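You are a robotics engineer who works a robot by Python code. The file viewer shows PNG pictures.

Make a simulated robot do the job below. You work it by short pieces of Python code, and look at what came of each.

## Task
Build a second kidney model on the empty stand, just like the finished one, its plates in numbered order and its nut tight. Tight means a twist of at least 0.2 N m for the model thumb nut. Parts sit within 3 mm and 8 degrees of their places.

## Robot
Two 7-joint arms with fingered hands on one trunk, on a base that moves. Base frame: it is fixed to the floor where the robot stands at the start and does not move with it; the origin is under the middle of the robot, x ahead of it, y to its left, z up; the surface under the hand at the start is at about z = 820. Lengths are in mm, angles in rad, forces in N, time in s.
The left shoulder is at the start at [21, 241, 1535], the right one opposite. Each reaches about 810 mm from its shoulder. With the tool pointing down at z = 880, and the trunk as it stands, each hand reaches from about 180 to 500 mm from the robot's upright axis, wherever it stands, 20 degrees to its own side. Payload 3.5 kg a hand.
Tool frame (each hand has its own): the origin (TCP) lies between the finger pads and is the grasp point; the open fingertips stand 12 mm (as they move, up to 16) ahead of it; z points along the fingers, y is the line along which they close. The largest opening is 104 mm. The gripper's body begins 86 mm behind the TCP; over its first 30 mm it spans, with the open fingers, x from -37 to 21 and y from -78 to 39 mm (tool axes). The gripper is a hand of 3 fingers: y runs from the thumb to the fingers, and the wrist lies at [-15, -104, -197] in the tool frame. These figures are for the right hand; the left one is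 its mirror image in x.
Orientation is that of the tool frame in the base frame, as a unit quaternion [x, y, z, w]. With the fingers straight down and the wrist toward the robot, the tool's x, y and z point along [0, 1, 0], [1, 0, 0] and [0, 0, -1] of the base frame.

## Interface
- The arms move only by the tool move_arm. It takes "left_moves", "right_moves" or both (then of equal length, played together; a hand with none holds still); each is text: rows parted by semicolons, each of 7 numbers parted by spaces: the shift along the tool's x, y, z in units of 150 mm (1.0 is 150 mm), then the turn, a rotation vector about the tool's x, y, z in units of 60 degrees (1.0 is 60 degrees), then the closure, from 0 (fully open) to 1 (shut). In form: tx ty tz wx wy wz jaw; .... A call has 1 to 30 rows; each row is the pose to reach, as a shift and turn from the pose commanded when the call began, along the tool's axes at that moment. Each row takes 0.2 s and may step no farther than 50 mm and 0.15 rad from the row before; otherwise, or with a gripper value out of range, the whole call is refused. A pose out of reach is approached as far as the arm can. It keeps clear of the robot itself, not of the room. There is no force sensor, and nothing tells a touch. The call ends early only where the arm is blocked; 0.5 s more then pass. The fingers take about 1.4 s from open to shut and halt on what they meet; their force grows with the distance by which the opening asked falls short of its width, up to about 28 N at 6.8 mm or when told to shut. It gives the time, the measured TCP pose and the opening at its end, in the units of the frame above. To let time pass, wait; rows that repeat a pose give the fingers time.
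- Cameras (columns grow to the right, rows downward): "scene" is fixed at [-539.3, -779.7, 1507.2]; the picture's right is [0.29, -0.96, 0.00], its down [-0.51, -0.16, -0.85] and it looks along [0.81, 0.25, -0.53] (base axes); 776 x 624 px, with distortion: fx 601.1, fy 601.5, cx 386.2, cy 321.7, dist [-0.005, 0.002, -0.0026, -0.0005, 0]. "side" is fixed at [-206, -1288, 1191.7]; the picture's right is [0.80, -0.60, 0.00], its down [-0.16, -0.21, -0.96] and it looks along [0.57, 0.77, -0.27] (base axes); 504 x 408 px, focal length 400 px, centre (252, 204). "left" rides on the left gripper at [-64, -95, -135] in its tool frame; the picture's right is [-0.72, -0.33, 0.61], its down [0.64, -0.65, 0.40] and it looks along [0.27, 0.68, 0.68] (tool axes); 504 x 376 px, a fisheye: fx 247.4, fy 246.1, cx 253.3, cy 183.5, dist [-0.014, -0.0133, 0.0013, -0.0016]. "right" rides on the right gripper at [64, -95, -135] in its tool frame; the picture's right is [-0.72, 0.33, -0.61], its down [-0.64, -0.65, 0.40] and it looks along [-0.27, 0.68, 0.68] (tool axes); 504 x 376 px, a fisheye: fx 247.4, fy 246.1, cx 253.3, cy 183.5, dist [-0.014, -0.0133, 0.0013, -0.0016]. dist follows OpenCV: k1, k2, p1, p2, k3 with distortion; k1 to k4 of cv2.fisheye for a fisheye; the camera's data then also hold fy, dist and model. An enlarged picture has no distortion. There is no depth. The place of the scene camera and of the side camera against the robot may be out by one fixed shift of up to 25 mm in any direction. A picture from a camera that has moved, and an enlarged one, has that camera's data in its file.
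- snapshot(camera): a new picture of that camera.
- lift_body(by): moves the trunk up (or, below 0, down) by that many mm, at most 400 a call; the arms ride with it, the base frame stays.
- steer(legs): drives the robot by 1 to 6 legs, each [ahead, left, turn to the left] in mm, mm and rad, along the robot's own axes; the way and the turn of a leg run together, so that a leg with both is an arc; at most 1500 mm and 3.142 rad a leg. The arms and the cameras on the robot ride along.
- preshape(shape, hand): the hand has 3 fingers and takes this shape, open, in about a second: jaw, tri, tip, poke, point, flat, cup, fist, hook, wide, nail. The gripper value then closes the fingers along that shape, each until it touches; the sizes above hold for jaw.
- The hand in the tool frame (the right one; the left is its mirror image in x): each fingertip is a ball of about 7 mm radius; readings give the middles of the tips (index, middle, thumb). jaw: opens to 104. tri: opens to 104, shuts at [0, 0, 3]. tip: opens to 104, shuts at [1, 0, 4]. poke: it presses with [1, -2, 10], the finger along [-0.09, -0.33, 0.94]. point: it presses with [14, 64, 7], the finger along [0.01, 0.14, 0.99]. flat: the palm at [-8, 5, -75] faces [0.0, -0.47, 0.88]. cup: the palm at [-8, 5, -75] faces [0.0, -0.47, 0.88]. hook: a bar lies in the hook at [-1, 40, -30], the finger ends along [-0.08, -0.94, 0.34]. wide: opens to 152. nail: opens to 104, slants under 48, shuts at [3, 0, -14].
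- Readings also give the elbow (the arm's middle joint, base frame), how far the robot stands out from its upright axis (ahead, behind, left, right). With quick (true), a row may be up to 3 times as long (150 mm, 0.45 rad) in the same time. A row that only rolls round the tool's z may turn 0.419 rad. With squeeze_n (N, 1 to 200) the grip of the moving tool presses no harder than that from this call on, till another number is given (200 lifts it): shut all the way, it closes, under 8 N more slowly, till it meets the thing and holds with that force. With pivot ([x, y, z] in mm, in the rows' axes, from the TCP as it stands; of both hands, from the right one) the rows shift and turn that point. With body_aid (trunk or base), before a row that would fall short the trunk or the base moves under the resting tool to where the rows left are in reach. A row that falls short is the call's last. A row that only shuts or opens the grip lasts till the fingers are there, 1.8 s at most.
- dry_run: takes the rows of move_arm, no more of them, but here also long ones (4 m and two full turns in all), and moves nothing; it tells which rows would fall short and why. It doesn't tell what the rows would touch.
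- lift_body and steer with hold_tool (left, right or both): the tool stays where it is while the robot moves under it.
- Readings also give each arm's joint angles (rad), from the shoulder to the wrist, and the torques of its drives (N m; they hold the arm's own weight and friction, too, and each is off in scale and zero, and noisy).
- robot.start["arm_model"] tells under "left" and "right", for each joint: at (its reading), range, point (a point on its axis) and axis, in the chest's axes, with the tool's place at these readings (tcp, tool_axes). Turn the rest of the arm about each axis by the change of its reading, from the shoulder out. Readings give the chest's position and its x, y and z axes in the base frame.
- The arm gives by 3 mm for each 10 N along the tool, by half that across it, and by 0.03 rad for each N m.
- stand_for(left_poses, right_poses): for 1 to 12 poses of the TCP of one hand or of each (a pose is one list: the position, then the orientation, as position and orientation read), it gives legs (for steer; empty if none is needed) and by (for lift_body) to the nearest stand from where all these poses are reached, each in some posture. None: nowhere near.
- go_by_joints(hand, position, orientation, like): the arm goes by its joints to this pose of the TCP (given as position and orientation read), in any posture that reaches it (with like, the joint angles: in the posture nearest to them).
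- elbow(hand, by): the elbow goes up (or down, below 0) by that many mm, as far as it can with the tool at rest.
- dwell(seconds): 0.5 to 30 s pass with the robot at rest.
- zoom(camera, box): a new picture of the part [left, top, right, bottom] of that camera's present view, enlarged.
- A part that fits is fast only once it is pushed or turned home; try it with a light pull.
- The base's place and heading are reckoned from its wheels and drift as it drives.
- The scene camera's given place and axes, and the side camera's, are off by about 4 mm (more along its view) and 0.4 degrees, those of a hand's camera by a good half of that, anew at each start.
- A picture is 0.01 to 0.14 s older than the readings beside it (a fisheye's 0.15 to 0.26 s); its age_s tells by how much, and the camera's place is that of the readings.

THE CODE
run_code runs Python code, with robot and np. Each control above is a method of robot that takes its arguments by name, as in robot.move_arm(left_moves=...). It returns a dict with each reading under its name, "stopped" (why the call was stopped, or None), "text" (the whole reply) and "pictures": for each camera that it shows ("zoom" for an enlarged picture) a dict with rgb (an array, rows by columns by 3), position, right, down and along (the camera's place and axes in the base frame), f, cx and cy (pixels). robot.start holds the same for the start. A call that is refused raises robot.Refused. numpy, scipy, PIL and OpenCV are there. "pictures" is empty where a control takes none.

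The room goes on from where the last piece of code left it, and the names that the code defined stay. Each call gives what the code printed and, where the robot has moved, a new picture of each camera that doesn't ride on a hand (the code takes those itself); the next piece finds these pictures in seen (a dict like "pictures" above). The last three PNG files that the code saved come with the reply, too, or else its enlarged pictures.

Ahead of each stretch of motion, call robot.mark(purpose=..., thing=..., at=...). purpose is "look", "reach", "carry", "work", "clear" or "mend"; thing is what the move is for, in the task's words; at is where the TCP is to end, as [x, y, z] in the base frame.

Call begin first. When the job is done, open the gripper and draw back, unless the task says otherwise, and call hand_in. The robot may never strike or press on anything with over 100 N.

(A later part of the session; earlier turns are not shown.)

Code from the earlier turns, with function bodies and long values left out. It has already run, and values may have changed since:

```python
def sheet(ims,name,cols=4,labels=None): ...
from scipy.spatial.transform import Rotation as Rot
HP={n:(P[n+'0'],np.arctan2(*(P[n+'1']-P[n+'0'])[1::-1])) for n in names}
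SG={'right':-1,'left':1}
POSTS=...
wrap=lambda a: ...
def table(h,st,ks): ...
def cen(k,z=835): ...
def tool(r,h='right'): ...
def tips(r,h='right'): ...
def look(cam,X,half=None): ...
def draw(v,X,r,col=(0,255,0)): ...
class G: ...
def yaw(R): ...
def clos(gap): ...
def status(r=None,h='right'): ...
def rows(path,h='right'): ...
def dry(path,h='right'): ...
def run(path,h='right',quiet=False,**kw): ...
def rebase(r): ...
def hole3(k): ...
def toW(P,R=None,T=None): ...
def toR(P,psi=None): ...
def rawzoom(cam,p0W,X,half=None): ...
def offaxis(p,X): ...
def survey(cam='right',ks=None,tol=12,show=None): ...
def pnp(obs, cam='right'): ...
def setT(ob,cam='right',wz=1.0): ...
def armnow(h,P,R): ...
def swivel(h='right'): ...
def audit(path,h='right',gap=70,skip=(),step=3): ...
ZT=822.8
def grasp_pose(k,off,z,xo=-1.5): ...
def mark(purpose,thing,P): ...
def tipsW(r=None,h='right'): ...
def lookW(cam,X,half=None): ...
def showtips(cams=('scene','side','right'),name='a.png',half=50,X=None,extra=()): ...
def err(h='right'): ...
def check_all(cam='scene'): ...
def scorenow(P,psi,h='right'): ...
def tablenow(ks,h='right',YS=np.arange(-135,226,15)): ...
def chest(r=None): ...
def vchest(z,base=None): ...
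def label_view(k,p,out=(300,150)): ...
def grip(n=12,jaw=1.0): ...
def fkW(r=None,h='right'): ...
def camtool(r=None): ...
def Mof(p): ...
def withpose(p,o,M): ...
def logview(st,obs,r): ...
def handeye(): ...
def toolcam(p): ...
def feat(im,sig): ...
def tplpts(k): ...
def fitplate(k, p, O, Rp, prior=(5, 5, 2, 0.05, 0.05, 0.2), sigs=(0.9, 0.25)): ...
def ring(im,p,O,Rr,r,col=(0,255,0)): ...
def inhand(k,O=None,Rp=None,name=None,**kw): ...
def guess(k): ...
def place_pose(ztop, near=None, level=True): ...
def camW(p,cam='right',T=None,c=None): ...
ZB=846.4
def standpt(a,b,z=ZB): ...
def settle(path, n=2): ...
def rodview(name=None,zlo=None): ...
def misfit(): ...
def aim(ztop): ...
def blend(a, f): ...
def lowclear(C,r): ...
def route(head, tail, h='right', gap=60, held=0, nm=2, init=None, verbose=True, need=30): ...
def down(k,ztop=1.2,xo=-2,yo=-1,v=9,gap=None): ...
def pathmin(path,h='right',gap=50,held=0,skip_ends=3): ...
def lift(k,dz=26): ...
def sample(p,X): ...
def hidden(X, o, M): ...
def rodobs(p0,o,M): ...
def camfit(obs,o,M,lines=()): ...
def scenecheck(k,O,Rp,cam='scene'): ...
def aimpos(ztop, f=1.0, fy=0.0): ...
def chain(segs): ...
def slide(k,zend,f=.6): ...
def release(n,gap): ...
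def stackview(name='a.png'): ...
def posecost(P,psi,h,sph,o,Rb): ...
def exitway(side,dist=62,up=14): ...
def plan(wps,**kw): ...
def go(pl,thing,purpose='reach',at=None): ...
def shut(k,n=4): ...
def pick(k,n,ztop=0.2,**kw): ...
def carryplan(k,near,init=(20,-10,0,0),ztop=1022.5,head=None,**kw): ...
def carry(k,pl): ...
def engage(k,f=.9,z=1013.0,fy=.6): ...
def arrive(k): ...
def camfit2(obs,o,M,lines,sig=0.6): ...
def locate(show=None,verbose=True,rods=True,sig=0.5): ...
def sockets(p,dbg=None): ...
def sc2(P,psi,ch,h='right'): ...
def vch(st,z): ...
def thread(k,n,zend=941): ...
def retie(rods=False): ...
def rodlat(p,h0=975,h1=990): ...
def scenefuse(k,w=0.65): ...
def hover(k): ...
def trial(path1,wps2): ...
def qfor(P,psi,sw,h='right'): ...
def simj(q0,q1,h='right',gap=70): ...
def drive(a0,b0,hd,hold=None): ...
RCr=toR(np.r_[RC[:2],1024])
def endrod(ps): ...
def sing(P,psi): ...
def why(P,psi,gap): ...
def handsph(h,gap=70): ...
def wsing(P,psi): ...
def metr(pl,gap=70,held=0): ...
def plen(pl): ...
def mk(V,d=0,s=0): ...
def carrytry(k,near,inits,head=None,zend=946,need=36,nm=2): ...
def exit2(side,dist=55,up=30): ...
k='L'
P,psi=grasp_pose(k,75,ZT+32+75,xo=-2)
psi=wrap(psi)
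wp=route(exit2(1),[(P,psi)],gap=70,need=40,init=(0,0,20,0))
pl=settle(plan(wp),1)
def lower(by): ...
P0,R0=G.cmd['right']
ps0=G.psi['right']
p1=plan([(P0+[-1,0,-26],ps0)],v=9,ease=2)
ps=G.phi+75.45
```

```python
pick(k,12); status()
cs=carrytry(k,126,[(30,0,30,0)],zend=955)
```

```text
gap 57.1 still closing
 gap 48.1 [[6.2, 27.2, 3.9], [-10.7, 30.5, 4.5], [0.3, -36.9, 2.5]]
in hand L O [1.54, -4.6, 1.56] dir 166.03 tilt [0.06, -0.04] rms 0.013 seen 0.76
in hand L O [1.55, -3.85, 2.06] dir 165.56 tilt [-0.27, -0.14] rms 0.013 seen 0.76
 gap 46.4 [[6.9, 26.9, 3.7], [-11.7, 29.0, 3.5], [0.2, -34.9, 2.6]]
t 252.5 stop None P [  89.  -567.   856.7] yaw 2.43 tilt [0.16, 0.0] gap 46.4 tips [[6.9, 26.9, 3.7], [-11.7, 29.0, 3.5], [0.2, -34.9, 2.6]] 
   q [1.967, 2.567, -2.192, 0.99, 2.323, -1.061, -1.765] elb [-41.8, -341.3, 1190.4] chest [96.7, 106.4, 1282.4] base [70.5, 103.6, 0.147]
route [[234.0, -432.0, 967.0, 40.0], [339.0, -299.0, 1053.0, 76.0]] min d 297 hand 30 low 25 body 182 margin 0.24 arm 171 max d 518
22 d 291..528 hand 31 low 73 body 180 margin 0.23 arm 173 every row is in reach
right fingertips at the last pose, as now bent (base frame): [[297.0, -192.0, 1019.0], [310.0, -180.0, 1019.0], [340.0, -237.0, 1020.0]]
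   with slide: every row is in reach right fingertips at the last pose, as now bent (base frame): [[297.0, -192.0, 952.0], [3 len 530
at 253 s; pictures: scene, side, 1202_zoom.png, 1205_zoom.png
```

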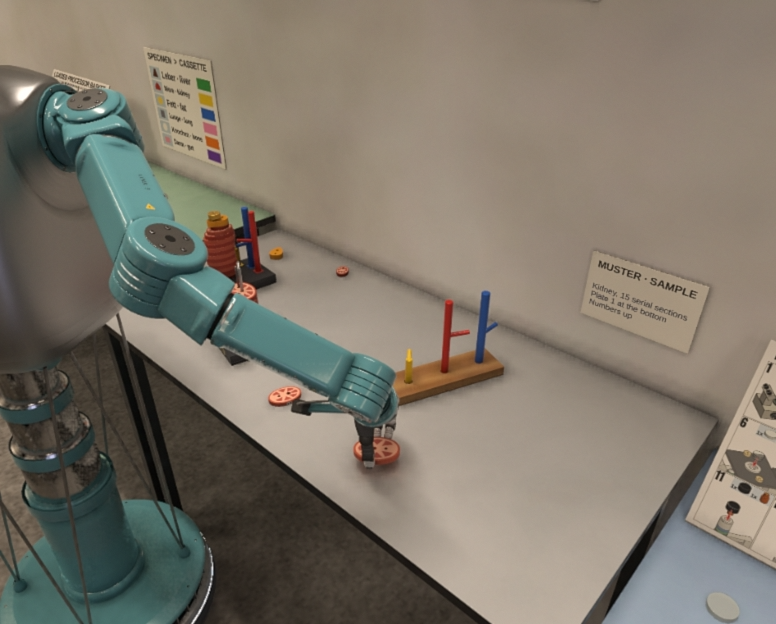

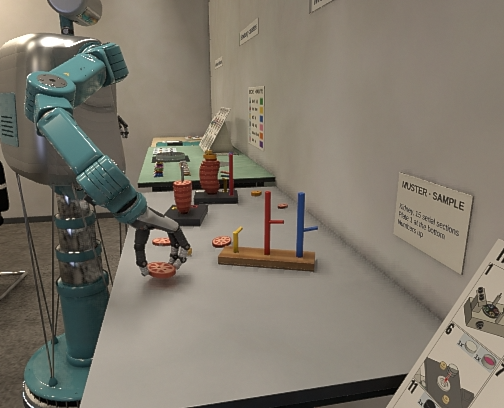

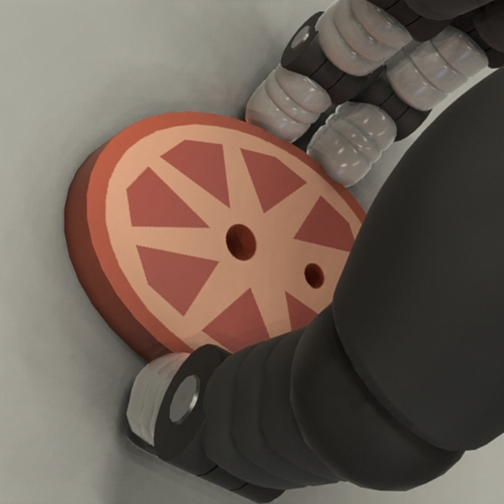

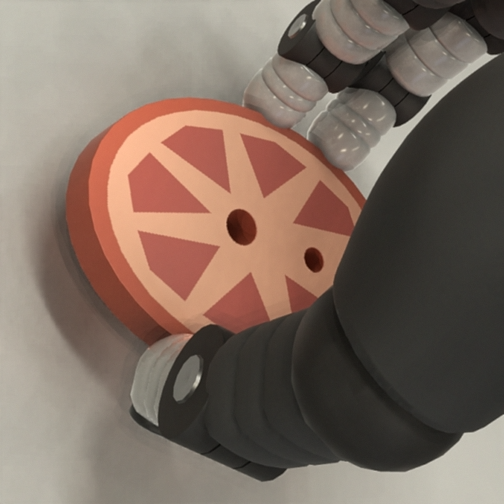

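```python
carry(k,cs[0][1])
```

```text
t 257.0 stop None P [ 318.6 -210.1 1022.9] yaw 126.72 tilt [0.47, 0.04] gap 46.4 tips [[6.9, 26.9, 3.7], [-11.7, 29.0, 3.5], [0.2, -34.9, 2.6]] 
   q [1.283, 1.778, -1.496, 2.292, 2.1, -1.337, -1.696] elb [164.9, -430.5, 1293.9] chest [95.5, 105.5, 1282.8] base [70.5, 103.6, 0.147]
swivel 75.0
in hand L O [1.26, -4.01, 1.52] dir 165.88 tilt [-0.4, -0.02] rms 0.014 seen 0.74
 cam off [-0.01, -0.31, -0.5] [-0.04, -0.08, -0.05] rms 0.022 sd [0.68, 0.79] ['J', 'red'] rod pts 0 stand [322.59, -217.58] 50.97
 scene: sideways 0.11, hand camera -0.64 (rod -0.35 q 106, rms 0.023 seen 1.00) used
 big hole off [0.54, -0.33] top z 1022.5 yaw off -0.37 tilt [0.22, 0.1]
at 257 s; pictures: scene, side, a.png
```

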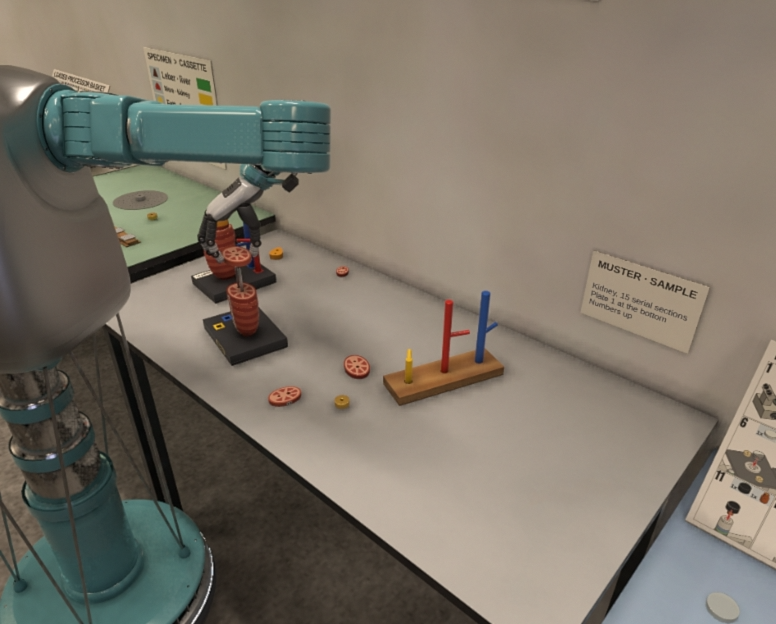

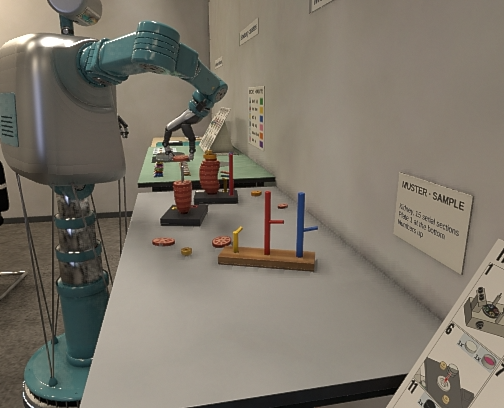

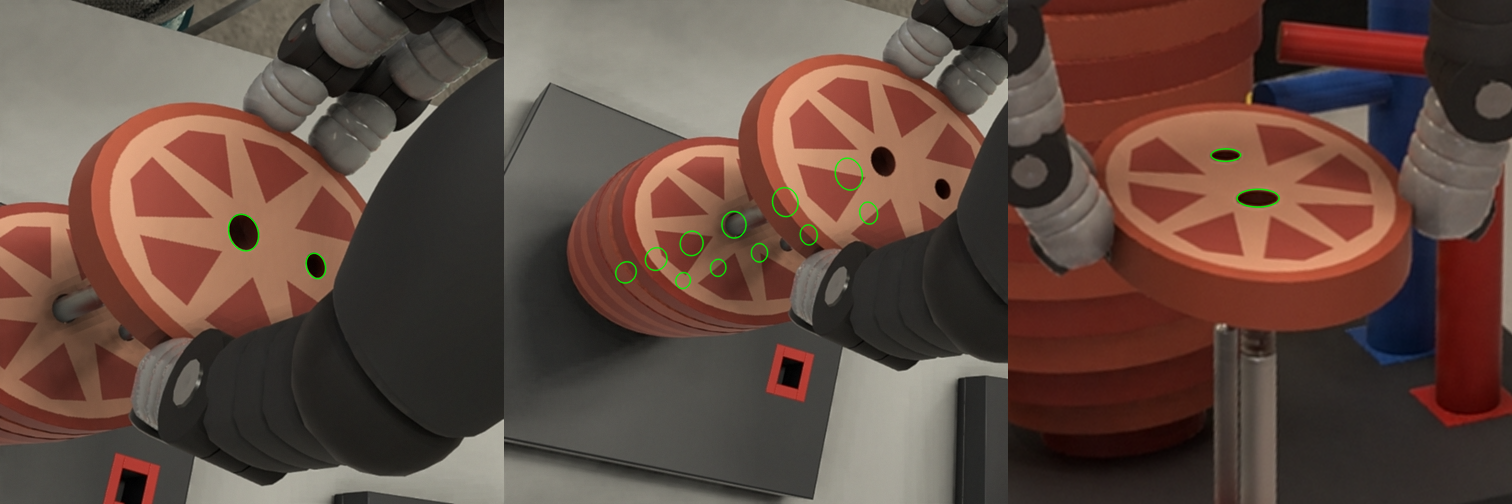

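```python
thread(k,12,zend=955.6)
```

```text
in hand L O [1.26, -3.99, 1.54] dir 165.89 tilt [-0.38, -0.02] rms 0.014 seen 0.74
 cam off [0.54, -0.37, -0.36] [-0.02, -0.16, 0.12] rms 0.016 sd [0.77, 0.8] ['J', 'red'] rod pts 0 stand [322.68, -217.7] 50.94
 scene: sideways -0.02, hand camera -0.58 (rod -0.25 q 45, rms 0.023 seen 1.00) used
 big hole off [0.24, -0.31] top z 1013.2 yaw off 0.04 tilt [0.14, 0.15]
 shift in grip 0.02 mm, 0.02 deg
engaged True
in hand L O [1.17, -4.14, -1.55] dir 166.75 tilt [1.11, 0.68] rms 0.036 seen 0.68
at 260 s; pictures: scene, side, a.png
```

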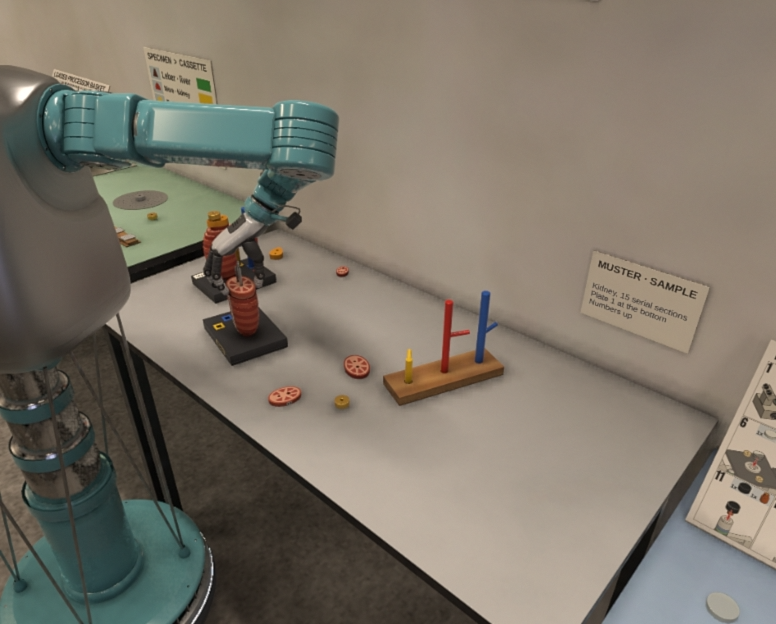

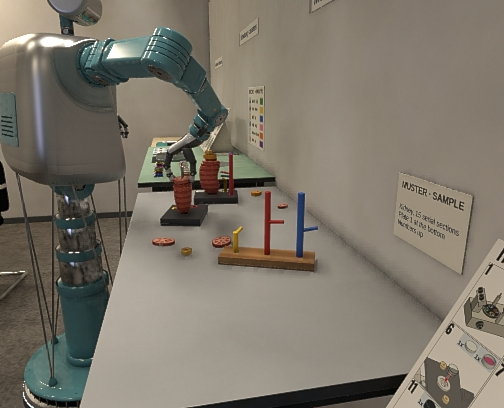

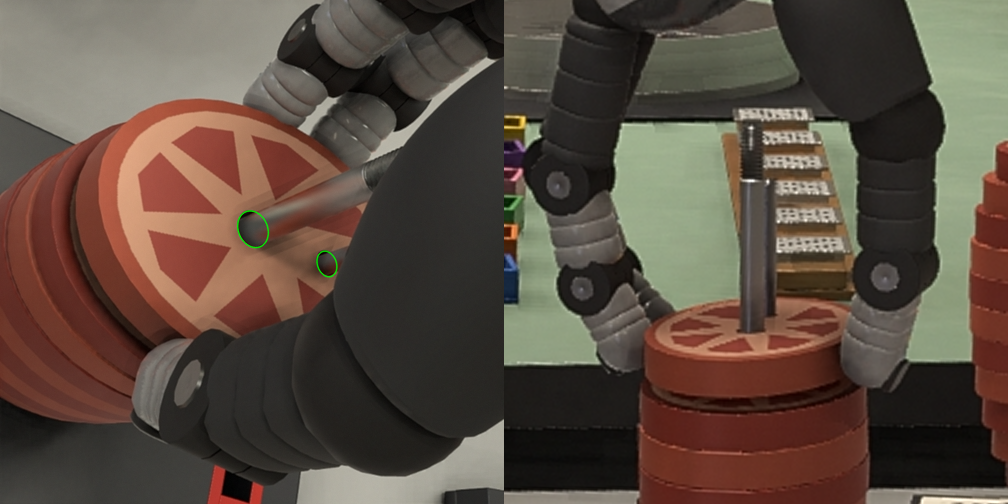

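```python
release(12,66); stackview(); status()
def reachtry(k,off,gap,head,inits,need=36,z=ZT+32,up=16,near=None):
    P,psi=grasp_pose(k,off,z,xo=-2);near=G.psi['right'] if near is None else near;psi=near+wrap(psi-near);out=[]
    for init in inits:
        wp=route(head,[(P+[0,0,up],psi),(P,psi)],gap=gap,need=need,init=init)
        pl=settle(plan(wp,jaw=clos(gap),jspan=(.3,.7)));ps=G.phi+off+.45;mid=(P+RCr)/2+[30,0,0];mid[2]=1000
        t=trial(pl,[(P+[0,0,30],psi),(mid,(psi+ps)/2)]+endrod(ps)[:2]+[(RCr-[0,0,55],ps)])[0]
        print(off,round(psi),len(pl),round(plen(pl)),pathmin(pl,gap=gap),'|',dry(pl)[:25],'|',t[:100].replace('\n',' '));out.append(pl)
    return P,psi,out
k='I';rs={}
for off in (70,105,112):
    ps=np.degrees(HP[k][1])+off;print(off,round(scorenow(cen(k,830),ps)[0]),why(cen(k,830),ps,66))
    rs[off]=reachtry(k,off,66,exit2(1),[(0,0,20,0)])
```

```text
t 261.2 stop None P [ 318.2 -209.7  954.4] yaw 127.09 tilt [0.44, -0.22] gap 67.9 tips [[6.6, 39.9, 4.7], [-11.1, 40.1, 4.3], [-0.4, -41.1, 4.2]] 
   q [1.161, 1.684, -1.62, 2.208, 1.986, -1.155, -1.791] elb [189.3, -428.2, 1281.3] chest [95.5, 105.5, 1282.8] base [70.5, 103.6, 0.147]
70 34 [('wall', 208.0, 13), ('red', 37.0, 15)]
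route [[285.0, -304.0, 941.0, 112.0], [301.0, -372.0, 901.0, 107.0]] min d 297 hand 35 low 30 body 168 margin 0.22 arm 67 max d 501
70 108 13 322 d 297..517 hand 36 low 35 body 195 margin 0.24 arm 80 | every row is in reach
rig | every row is in reach right fingertips at the last pose, as now bent (base frame): [[298.0, -178.0, 
105 18 [('wall', 193.0, 13), ('red', 26.0, 14)]
route [[278.0, -293.0, 900.0, 123.0], [292.0, -363.0, 883.0, 132.0]] min d 298 hand 35 low 28 body 165 margin 0.22 arm 112 max d 488
105 143 14 344 d 296..505 hand 35 low 30 body 176 margin 0.23 arm 118 | every row is in reach
rig | every row is in reach right fingertips at the last pose, as now bent (base frame): [[285.0, -199.0, 
112 12 [('wall', 194.0, 13), ('red', 38.0, 14)]
route [[288.0, -306.0, 892.0, 134.0], [298.0, -377.0, 888.0, 143.0]] min d 302 hand 35 low 29 body 168 margin 0.20 arm 120 max d 484
112 150 14 345 d 296..499 hand 35 low 33 body 179 margin 0.20 arm 120 | every row is in reach
rig | every row is in reach right fingertips at the last pose, as now bent (base frame): [[284.0, -203.0,
at 261 s; pictures: scene, side, a.png
```

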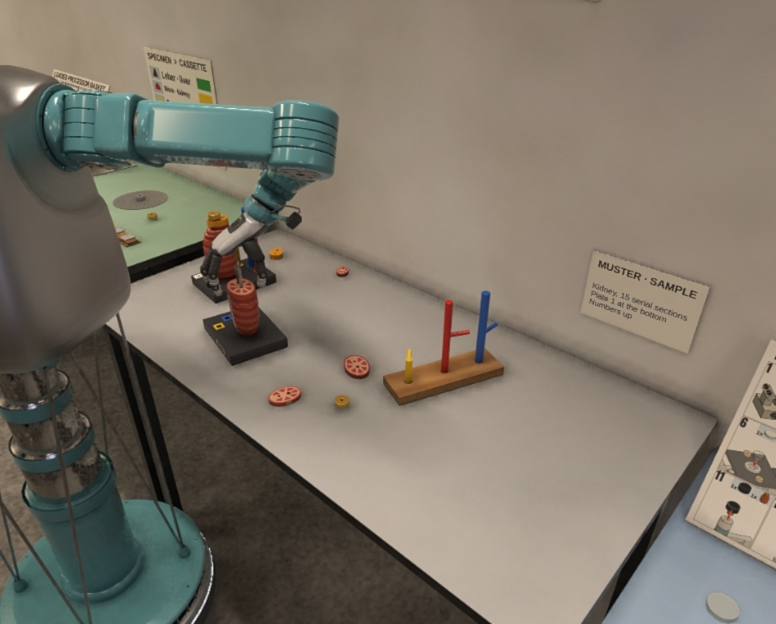

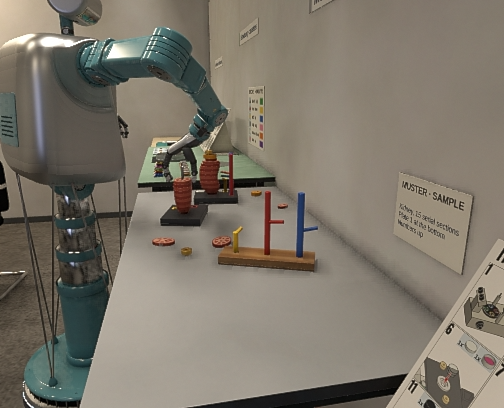

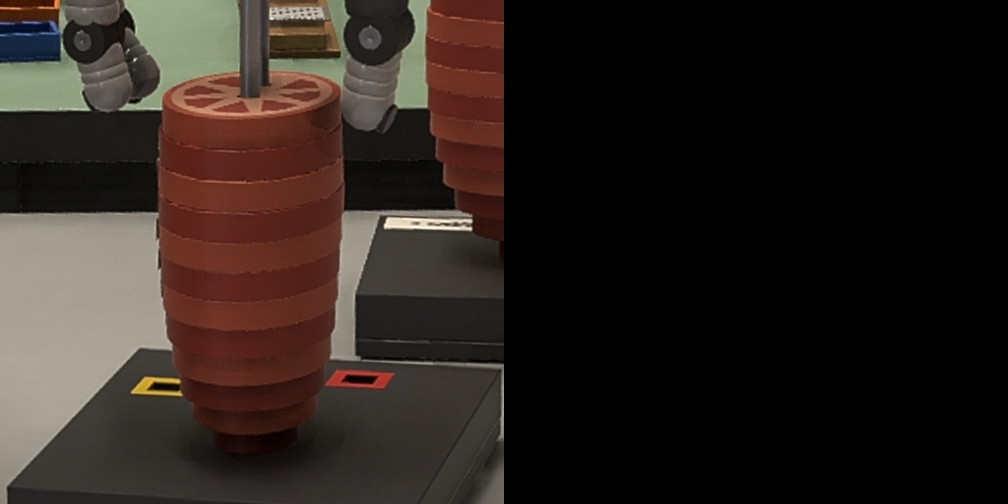

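```python
def setstack():
    c=standpt(3,0);POSTS['stack']=(c[0],c[1],ZB+9*min(G.stack,13),36)
setstack()
P,psi,out=reachtry(k,72,66,exit2(1),[(0,0,30,0)]);pl=out[0];print(metr(pl,66).round().astype(int).T)
assert metr(pl,66)[3:,1].min()>25
go(pl,'plate 13',at=P-[0,0,22]); arrive(k)
sheet([G.him,robot.snapshot(camera='left')['pictures']['left']['rgb']],'a.png',2)
```

```text
route [[262.0, -316.0, 963.0, 107.0], [328.0, -340.0, 939.0, 109.0]] min d 296 hand 32 low 37 body 170 margin 0.21 arm 81 max d 494
72 110 15 365 d 294..517 hand 32 low 42 body 183 margin 0.21 arm 84 | every row is in reach
rig | every row is in reach right fingertips at the last pose, as now bent (base frame): [[297.0, -179.0, 
[[309 298 295 308 329 363 392 429 462 493 512 517 518 518 518]
 [  6  20  34  33  39  42  35  59  90  56  40  37  37  37  37]
 [113 125 128 122 115 102  90  71  59  43  24  14  11  11  11]
 [160 160 168 183 202 233 262 291 319 346 359 359 359 359 359]
 [  0   0   0   0   0   0   0   0   0   0   0   0   0   0   0]
 [128 142 159 172 189 195 192 162 122  84  59  52  50  50  50]]
t 264.2 stop None P [ 309.5 -452.9  853. ] yaw 109.92 tilt [0.02, -0.11] gap 67.7 tips [[6.6, 39.9, 4.7], [-11.1, 40.1, 4.3], [-0.4, -41.1, 4.2]] 
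   q [1.112, 1.587, -2.037, 1.166, 2.539, -1.244, -2.705] elb [210.3, -426.0, 1255.4] chest [97.6, 105.3, 1281.0] base [70.5, 103.6, 0.147]
swivel 135.0
in hand I O [4.1, -1.05, 23.88] dir 161.89 tilt [0.02, -0.15] rms 0.010 seen 0.95
 off expected [0.9 0.6 0.8]
at 264 s; pictures: scene, side, a.png
```

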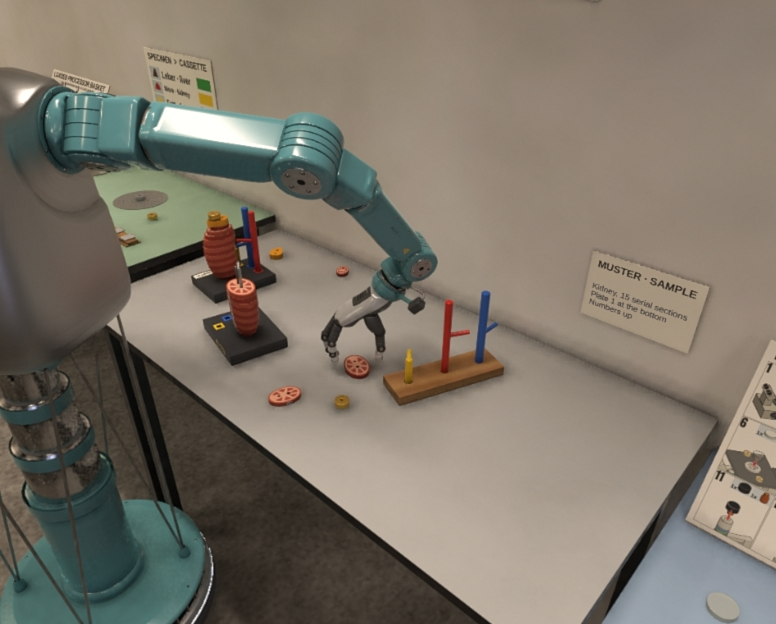

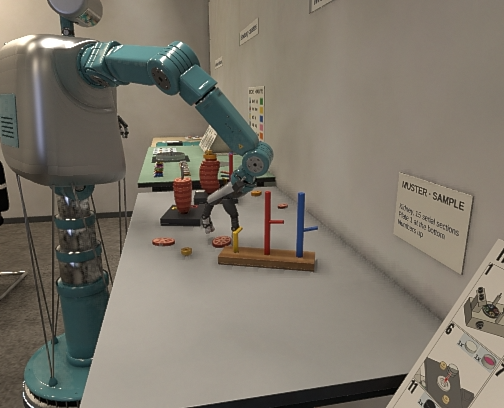

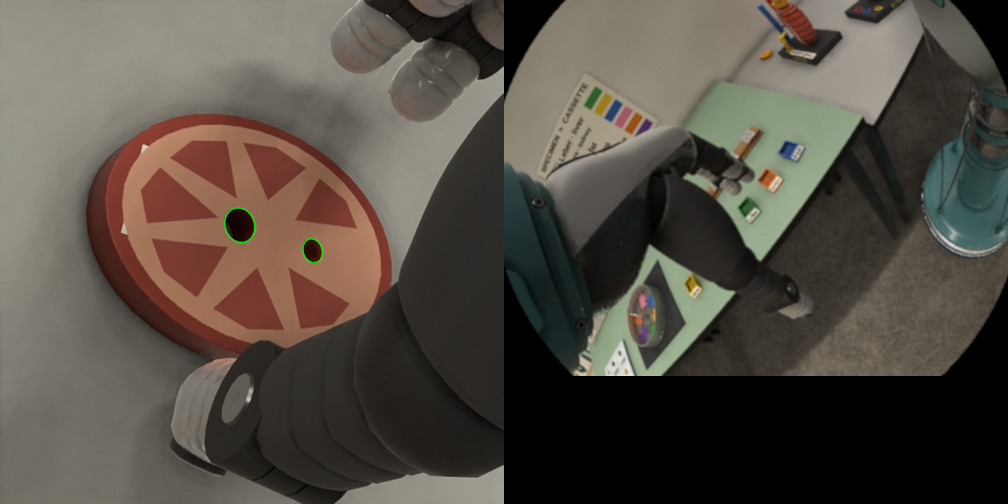

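```python
pick(k,13)
cs=carrytry(k,123,[(20,0,50,0)],zend=964)
```

```text
gap 56.8 still closing
 gap 47.4 [[6.4, 27.8, 3.8], [-10.8, 30.7, 4.2], [0.1, -35.3, 3.3]]
in hand I O [2.21, -3.68, 2.19] dir 162.02 tilt [0.09, 0.1] rms 0.010 seen 0.74
in hand I O [1.67, -4.6, 1.82] dir 161.83 tilt [-1.09, 0.19] rms 0.014 seen 0.73
 gap 43.8 [[5.6, 24.4, 3.5], [-11.1, 27.4, 2.2], [-0.4, -34.2, 3.2]]
route [[336.0, -332.0, 952.0, 107.0], [345.0, -275.0, 1053.0, 111.0]] min d 296 hand 29 low 21 body 182 margin 0.25 arm 71 max d 496
14 d 289..503 hand 30 low 74 body 195 margin 0.25 arm 169 every row is in reach
right fingertips at the last pose, as now bent (base frame): [[300.0, -191.0, 1018.0], [313.0, -179.0, 1020.0], [338.0, -237.0, 1019.0]]
   with slide: every row is in reach right fingertips at the last pose, as now bent (base frame): [[301.0, -191.0, 960.0], [3 len 358
at 268 s; pictures: scene, side, 1258_zoom.png, 1261_zoom.png
```

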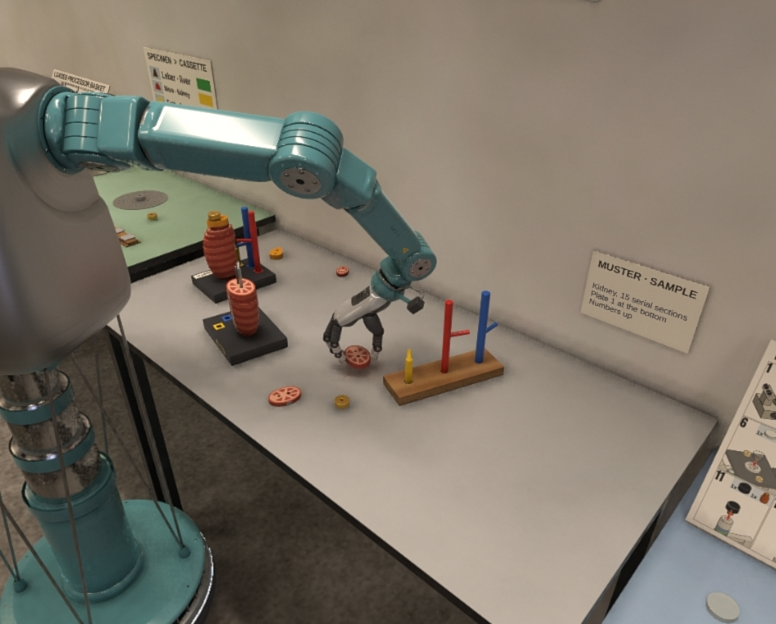

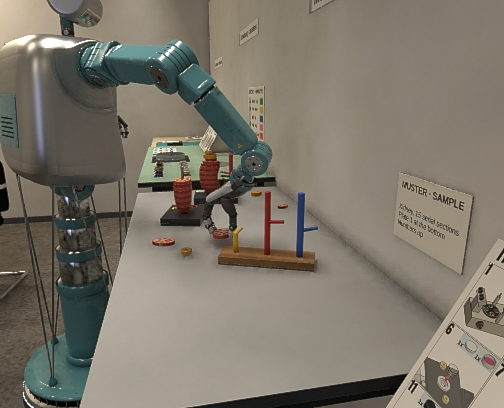

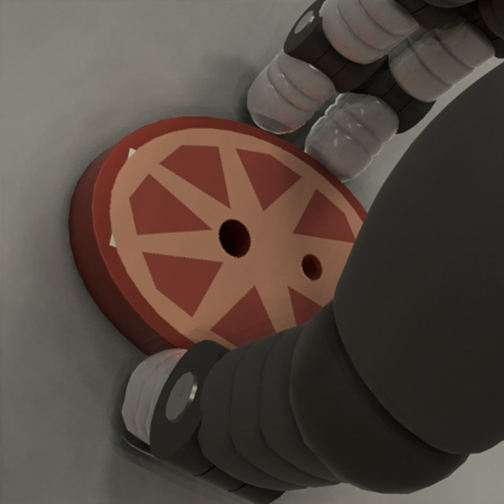

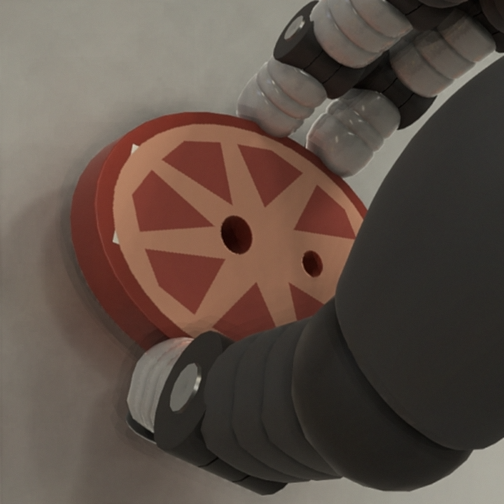

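```python
carry(k,cs[0][1])
```

```text
t 271.2 stop None P [ 319.  -210.3 1022.8] yaw 123.24 tilt [0.41, 0.24] gap 43.8 tips [[5.7, 24.1, 3.6], [-11.1, 27.4, 2.2], [-0.4, -34.2, 3.2]] 
   q [1.216, 1.805, -1.443, 2.299, 2.121, -1.29, -1.681] elb [159.5, -430.8, 1301.7] chest [97.5, 106.8, 1280.8] base [70.5, 103.6, 0.147]
swivel 75.0
in hand I O [1.46, -4.78, 1.72] dir 161.89 tilt [-1.01, 0.34] rms 0.017 seen 0.73
 cam off [-0.48, -0.53, -0.52] [-0.05, -0.0, 0.07] rms 0.007 sd [0.66, 0.8] ['J', 'red'] rod pts 0 stand [322.77, -217.69] 50.93
 scene: sideways 0.14, hand camera -0.35 (rod -0.15 q 104, rms 0.028 seen 0.99) used
 big hole off [-0.5, 0.13] top z 1022.0 yaw off 0.03 tilt [0.45, 0.14]
at 271 s; pictures: scene, side, a.png
```

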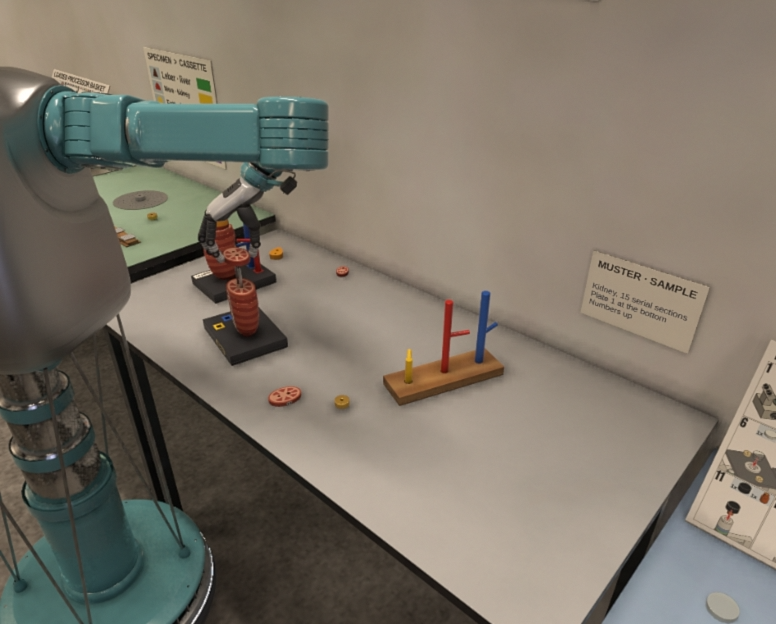

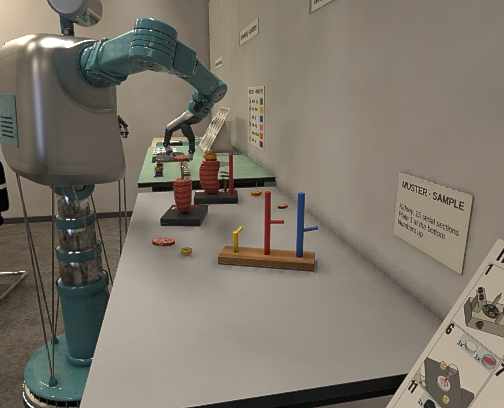

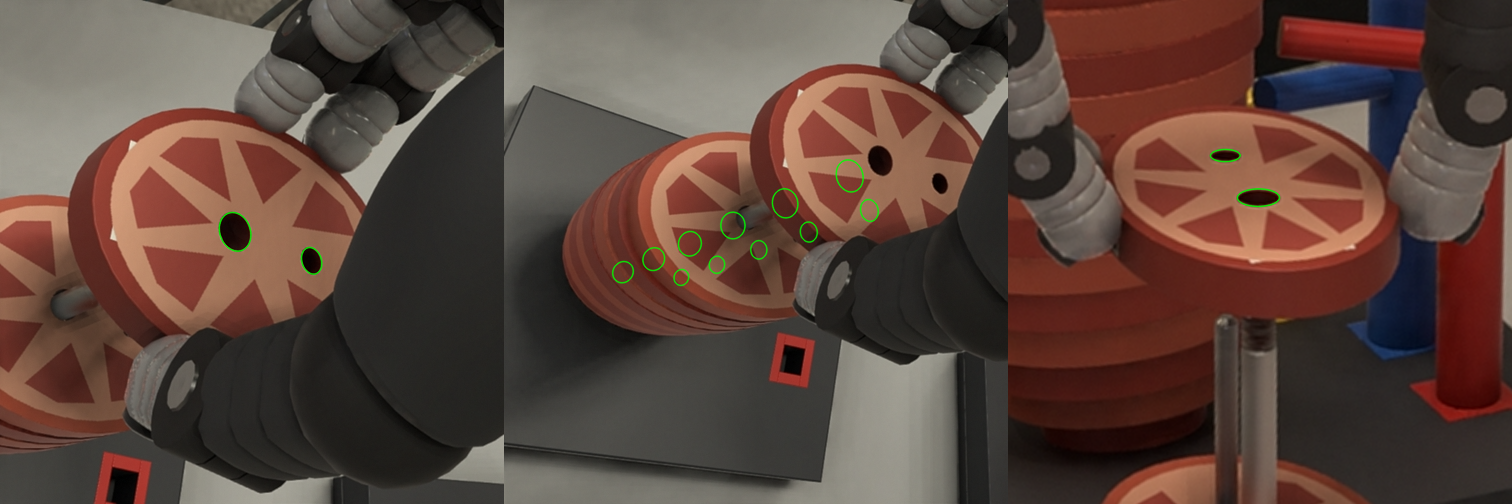

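```python
thread(k,13,zend=964.8)
```

```text
in hand I O [1.47, -4.76, 1.75] dir 161.88 tilt [-1.03, 0.34] rms 0.017 seen 0.73
 cam off [-0.46, -1.03, 0.05] [-0.06, -0.0, 0.05] rms 0.010 sd [0.66, 0.84] ['J', 'red'] rod pts 0 stand [322.75, -217.75] 50.92
 scene: sideways -0.33, hand camera -0.73 (rod -0.10 q 64, rms 0.028 seen 0.99) used
 big hole off [-0.42, -0.36] top z 1013.5 yaw off 0.01 tilt [0.47, 0.14]
 shift in grip 0.03 mm, 0.02 deg
engaged True
in hand I O [1.4, -5.03, 0.79] dir 163.13 tilt [0.17, -0.33] rms 0.032 seen 0.64
at 274 s; pictures: scene, side, a.png
```

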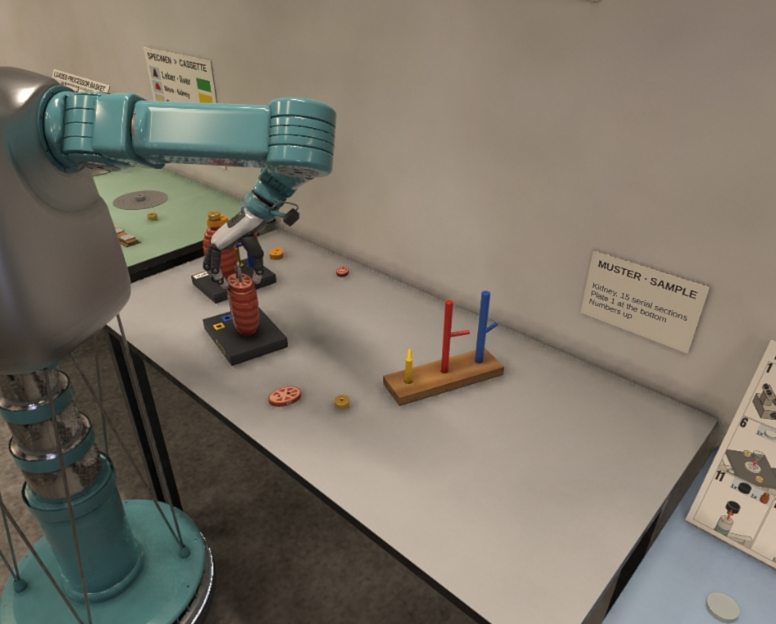

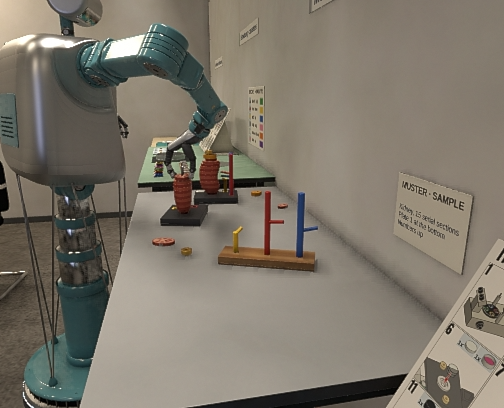

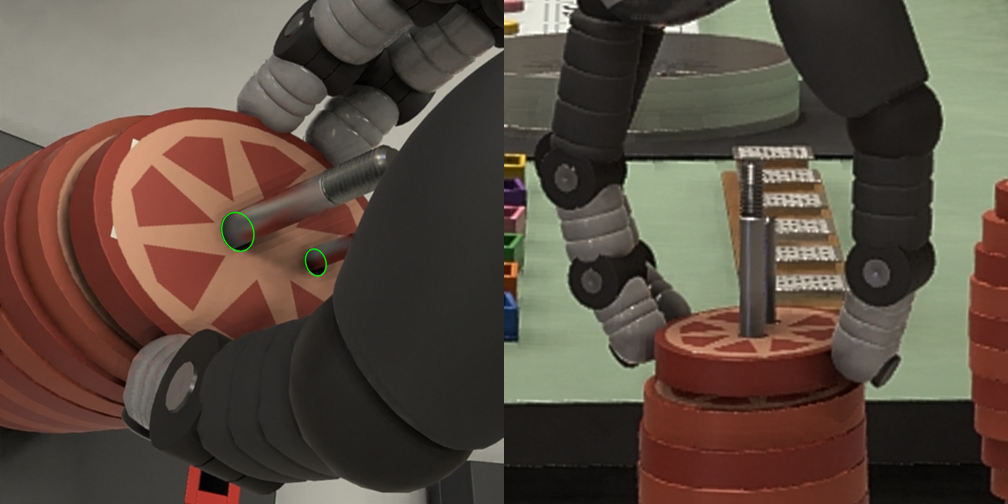

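```python
release(13,66); stackview(); status(); setstack()
k='J';rs={}
for off in (75,90,105):
    ps=np.degrees(HP[k][1])+off;print(off,round(scorenow(cen(k,830),ps)[0]),why(cen(k,830),ps,58))
    rs[off]=reachtry(k,off,58,exit2(1),[(0,0,20,0)],near=200)
```

```text
t 275.5 stop None P [ 321.4 -209.1  964.4] yaw 123.24 tilt [0.41, 0.24] gap 65.3 tips [[5.8, 39.5, 4.2], [-10.5, 40.3, 4.3], [0.9, -40.8, 2.9]] 
   q [1.117, 1.723, -1.552, 2.229, 2.025, -1.134, -1.752] elb [182.3, -429.0, 1289.5] chest [97.5, 106.8, 1280.8] base [70.5, 103.6, 0.147]
75 13 [('wall', 334.0, 14)]
route [[241.0, -281.0, 886.0, 152.0], [266.0, -295.0, 881.0, 141.0]] min d 288 hand 27 low 28 body 124 margin 0.05 arm 60 max d 362
75 212 20 335 d 285..365 hand 33 low 29 body 108 margin -0.06 arm 60 | every row is in reach
rig | every row is in reach right fingertips at the last pose, as now bent (base frame): [[295.0, -180.0, 
90 20 [('wall', 350.0, 14)]
route [[239.0, -269.0, 888.0, 137.0], [280.0, -298.0, 899.0, 159.0]] min d 285 hand 26 low 32 body 95 margin 0.03 arm 49 max d 351
90 227 21 366 d 275..349 hand 35 low 35 body 82 margin -0.03 arm 51 | every row is in reach
rig | every row is in reach right fingertips at the last pose, as now bent (base frame): [[289.0, -189.0, 
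105 23 [('wall', 374.0, 14), ('stack', 37.0, 14)]
route [[222.0, -251.0, 880.0, 129.0], [244.0, -310.0, 878.0, 178.0]] min d 267 hand 27 low 28 body 62 margin -0.03 arm 38 max d 333
105 242 24 349 d 262..334 hand 34 low 29 body 55 margin -0.02 arm 38 | every row is in reach
rig | right hand would fall short: row 16, 17, 18, 19 (row 16: joint 4, 7 at its end (1 is at the shoulder
at 276 s; pictures: scene, side, a.png
```

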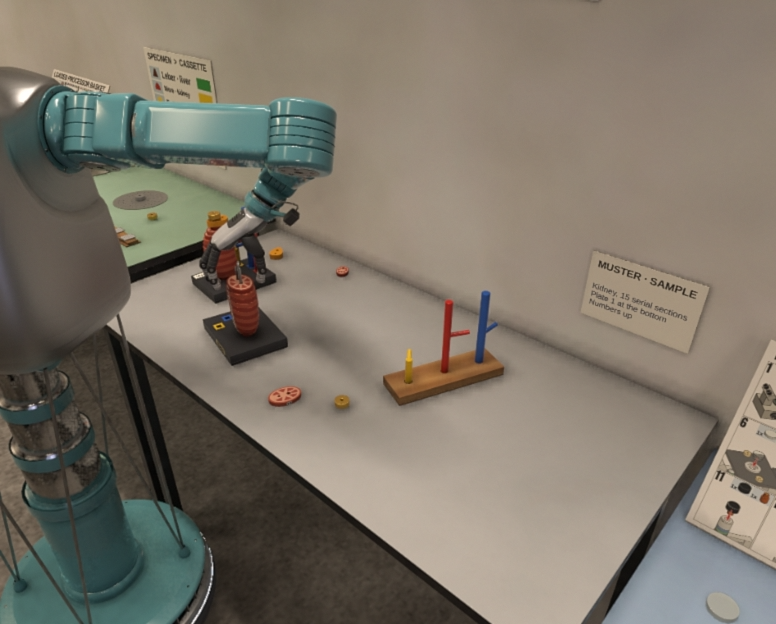

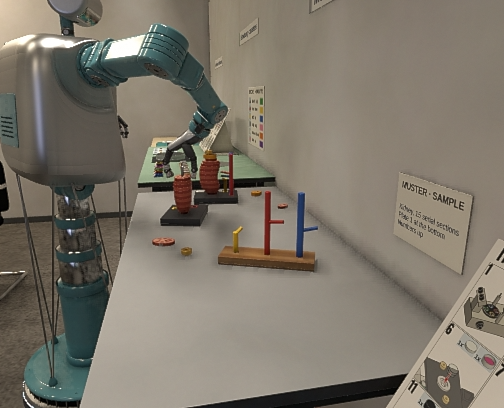

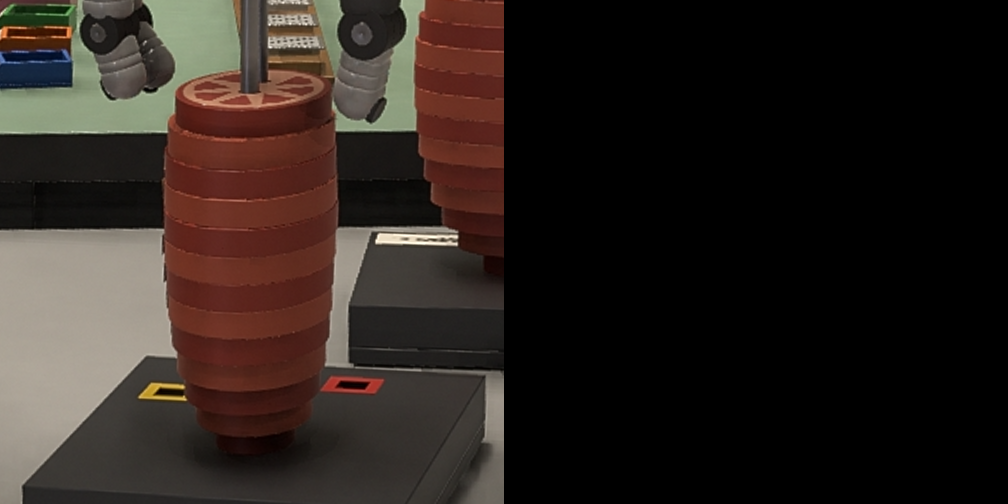

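```python
off=80;P,psi=grasp_pose(k,off,ZT+32,xo=-2);psi=200+wrap(psi-200)
for V in ([(255,-300,955,150),(205,-350,895,195)],[(250,-305,945,145),(200,-352,885,190)]):
    pl=settle(plan(exit2(1,55,28)+[(np.array(v[:3],float),v[3]) for v in V]+[(P+[0,0,12],psi),(P,psi)],jaw=clos(58),jspan=(.4,.8)))
    ps=G.phi+off+.45
    t=trial(pl,[(P+[0,0,30],psi),(np.array([240,-325,950.]),175),(np.array([300,-265,1035.]),145)]+endrod(ps)[:2]+[(RCr-[0,0,50],ps)])[0]
    print(len(pl),dry(pl)[:100].replace('\n',' '),'|',t[:100]);print(metr(pl,62).round().astype(int).T)
```

```text
19 every row is in reach right fingertips at the last pose, as now bent (base frame): [[159.0, -391.0,  | every row is in reach
right fingertips at the last pose, as now bent (base frame): [[293.0, -183.0, 
[[303 291 288 302 311 317 318 317 314 309 304 299 292 285 288 296 298 298 298]
 [  7  18  33  40  52  66  75  81  85  83  77  73  72  71  65  59  57  57  57]
 [122 132 135 123 115 109 104  93  82  72  61  51  44  38  25  14  11  11  11]
 [161 160 167 178 184 186 184 177 168 157 144 129 114  99  90  90  90  90  90]
 [  0   0   0   0   0   0   0   0   0   0   0   0   0   0   0   0   0   0   0]
 [136 148 163 159 152 144 138 127 114 102  89  77  70  65  59  53  52  52  52]]
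19 every row is in reach right fingertips at the last pose, as now bent (base frame): [[159.0, -391.0,  | every row is in reach
right fingertips at the last pose, as now bent (base frame): [[293.0, -183.0, 
[[303 291 288 307 320 327 328 327 324 319 313 306 297 289 288 296 298 298 298]
 [  7  18  33  44  61  77  88  89  86  83  78  73  70  69  65  59  57  57  57]
 [122 133 134 116 105  97  84  73  62  53  44  39  36  33  25  14  11  11  11]
 [161 160 167 181 189 190 185 178 167 155 142 129 114  99  90  90  90  90  90]
 [  0   0   0   0   0   0   0   0   0   0   0   0   0   0   0   0   0   0   0]
 [136 148 162 157 149 141 131 120 108  95  84  74  67  63  59  53  52  52  52]]
at 276 s; pictures: scene, side
```

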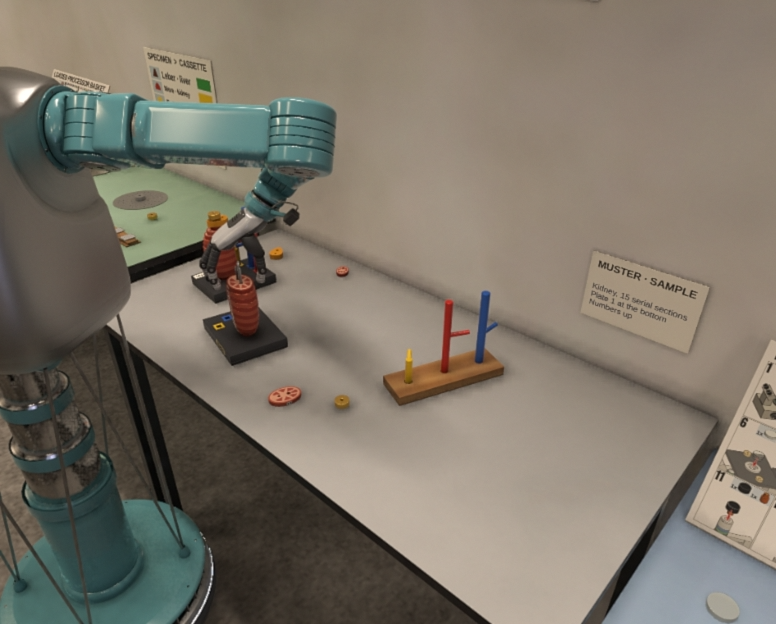

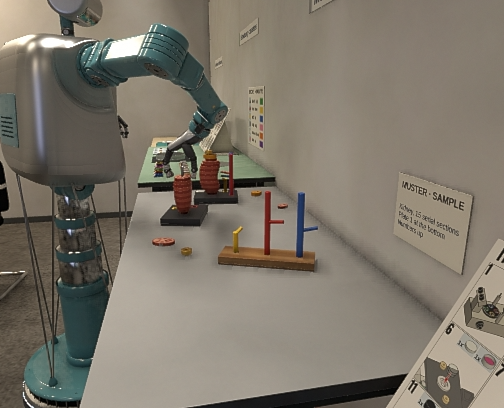

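```python
go(pl,'plate 14',at=P-[0,0,22]); arrive(k)
```

```text
t 279.4 stop None P [ 187.  -361.8  852.6] yaw -143.23 tilt [0.2, -0.36] gap 57.6 tips [[6.6, 35.8, 4.1], [-11.2, 37.0, 3.8], [-0.6, -37.1, 3.0]] 
   q [0.798, 1.689, -1.915, 2.271, 0.935, -1.292, -2.784] elb [181.4, -429.5, 1279.3] chest [96.1, 105.3, 1278.6] base [70.5, 103.6, 0.147]
swivel 125.00000000000001
in hand J O [3.58, -0.96, 23.49] dir 170.04 tilt [0.4, -0.03] rms 0.019 seen 0.91
 off expected [-1.5  0.3  0.4]
at 279 s; pictures: scene, side, a.png
```

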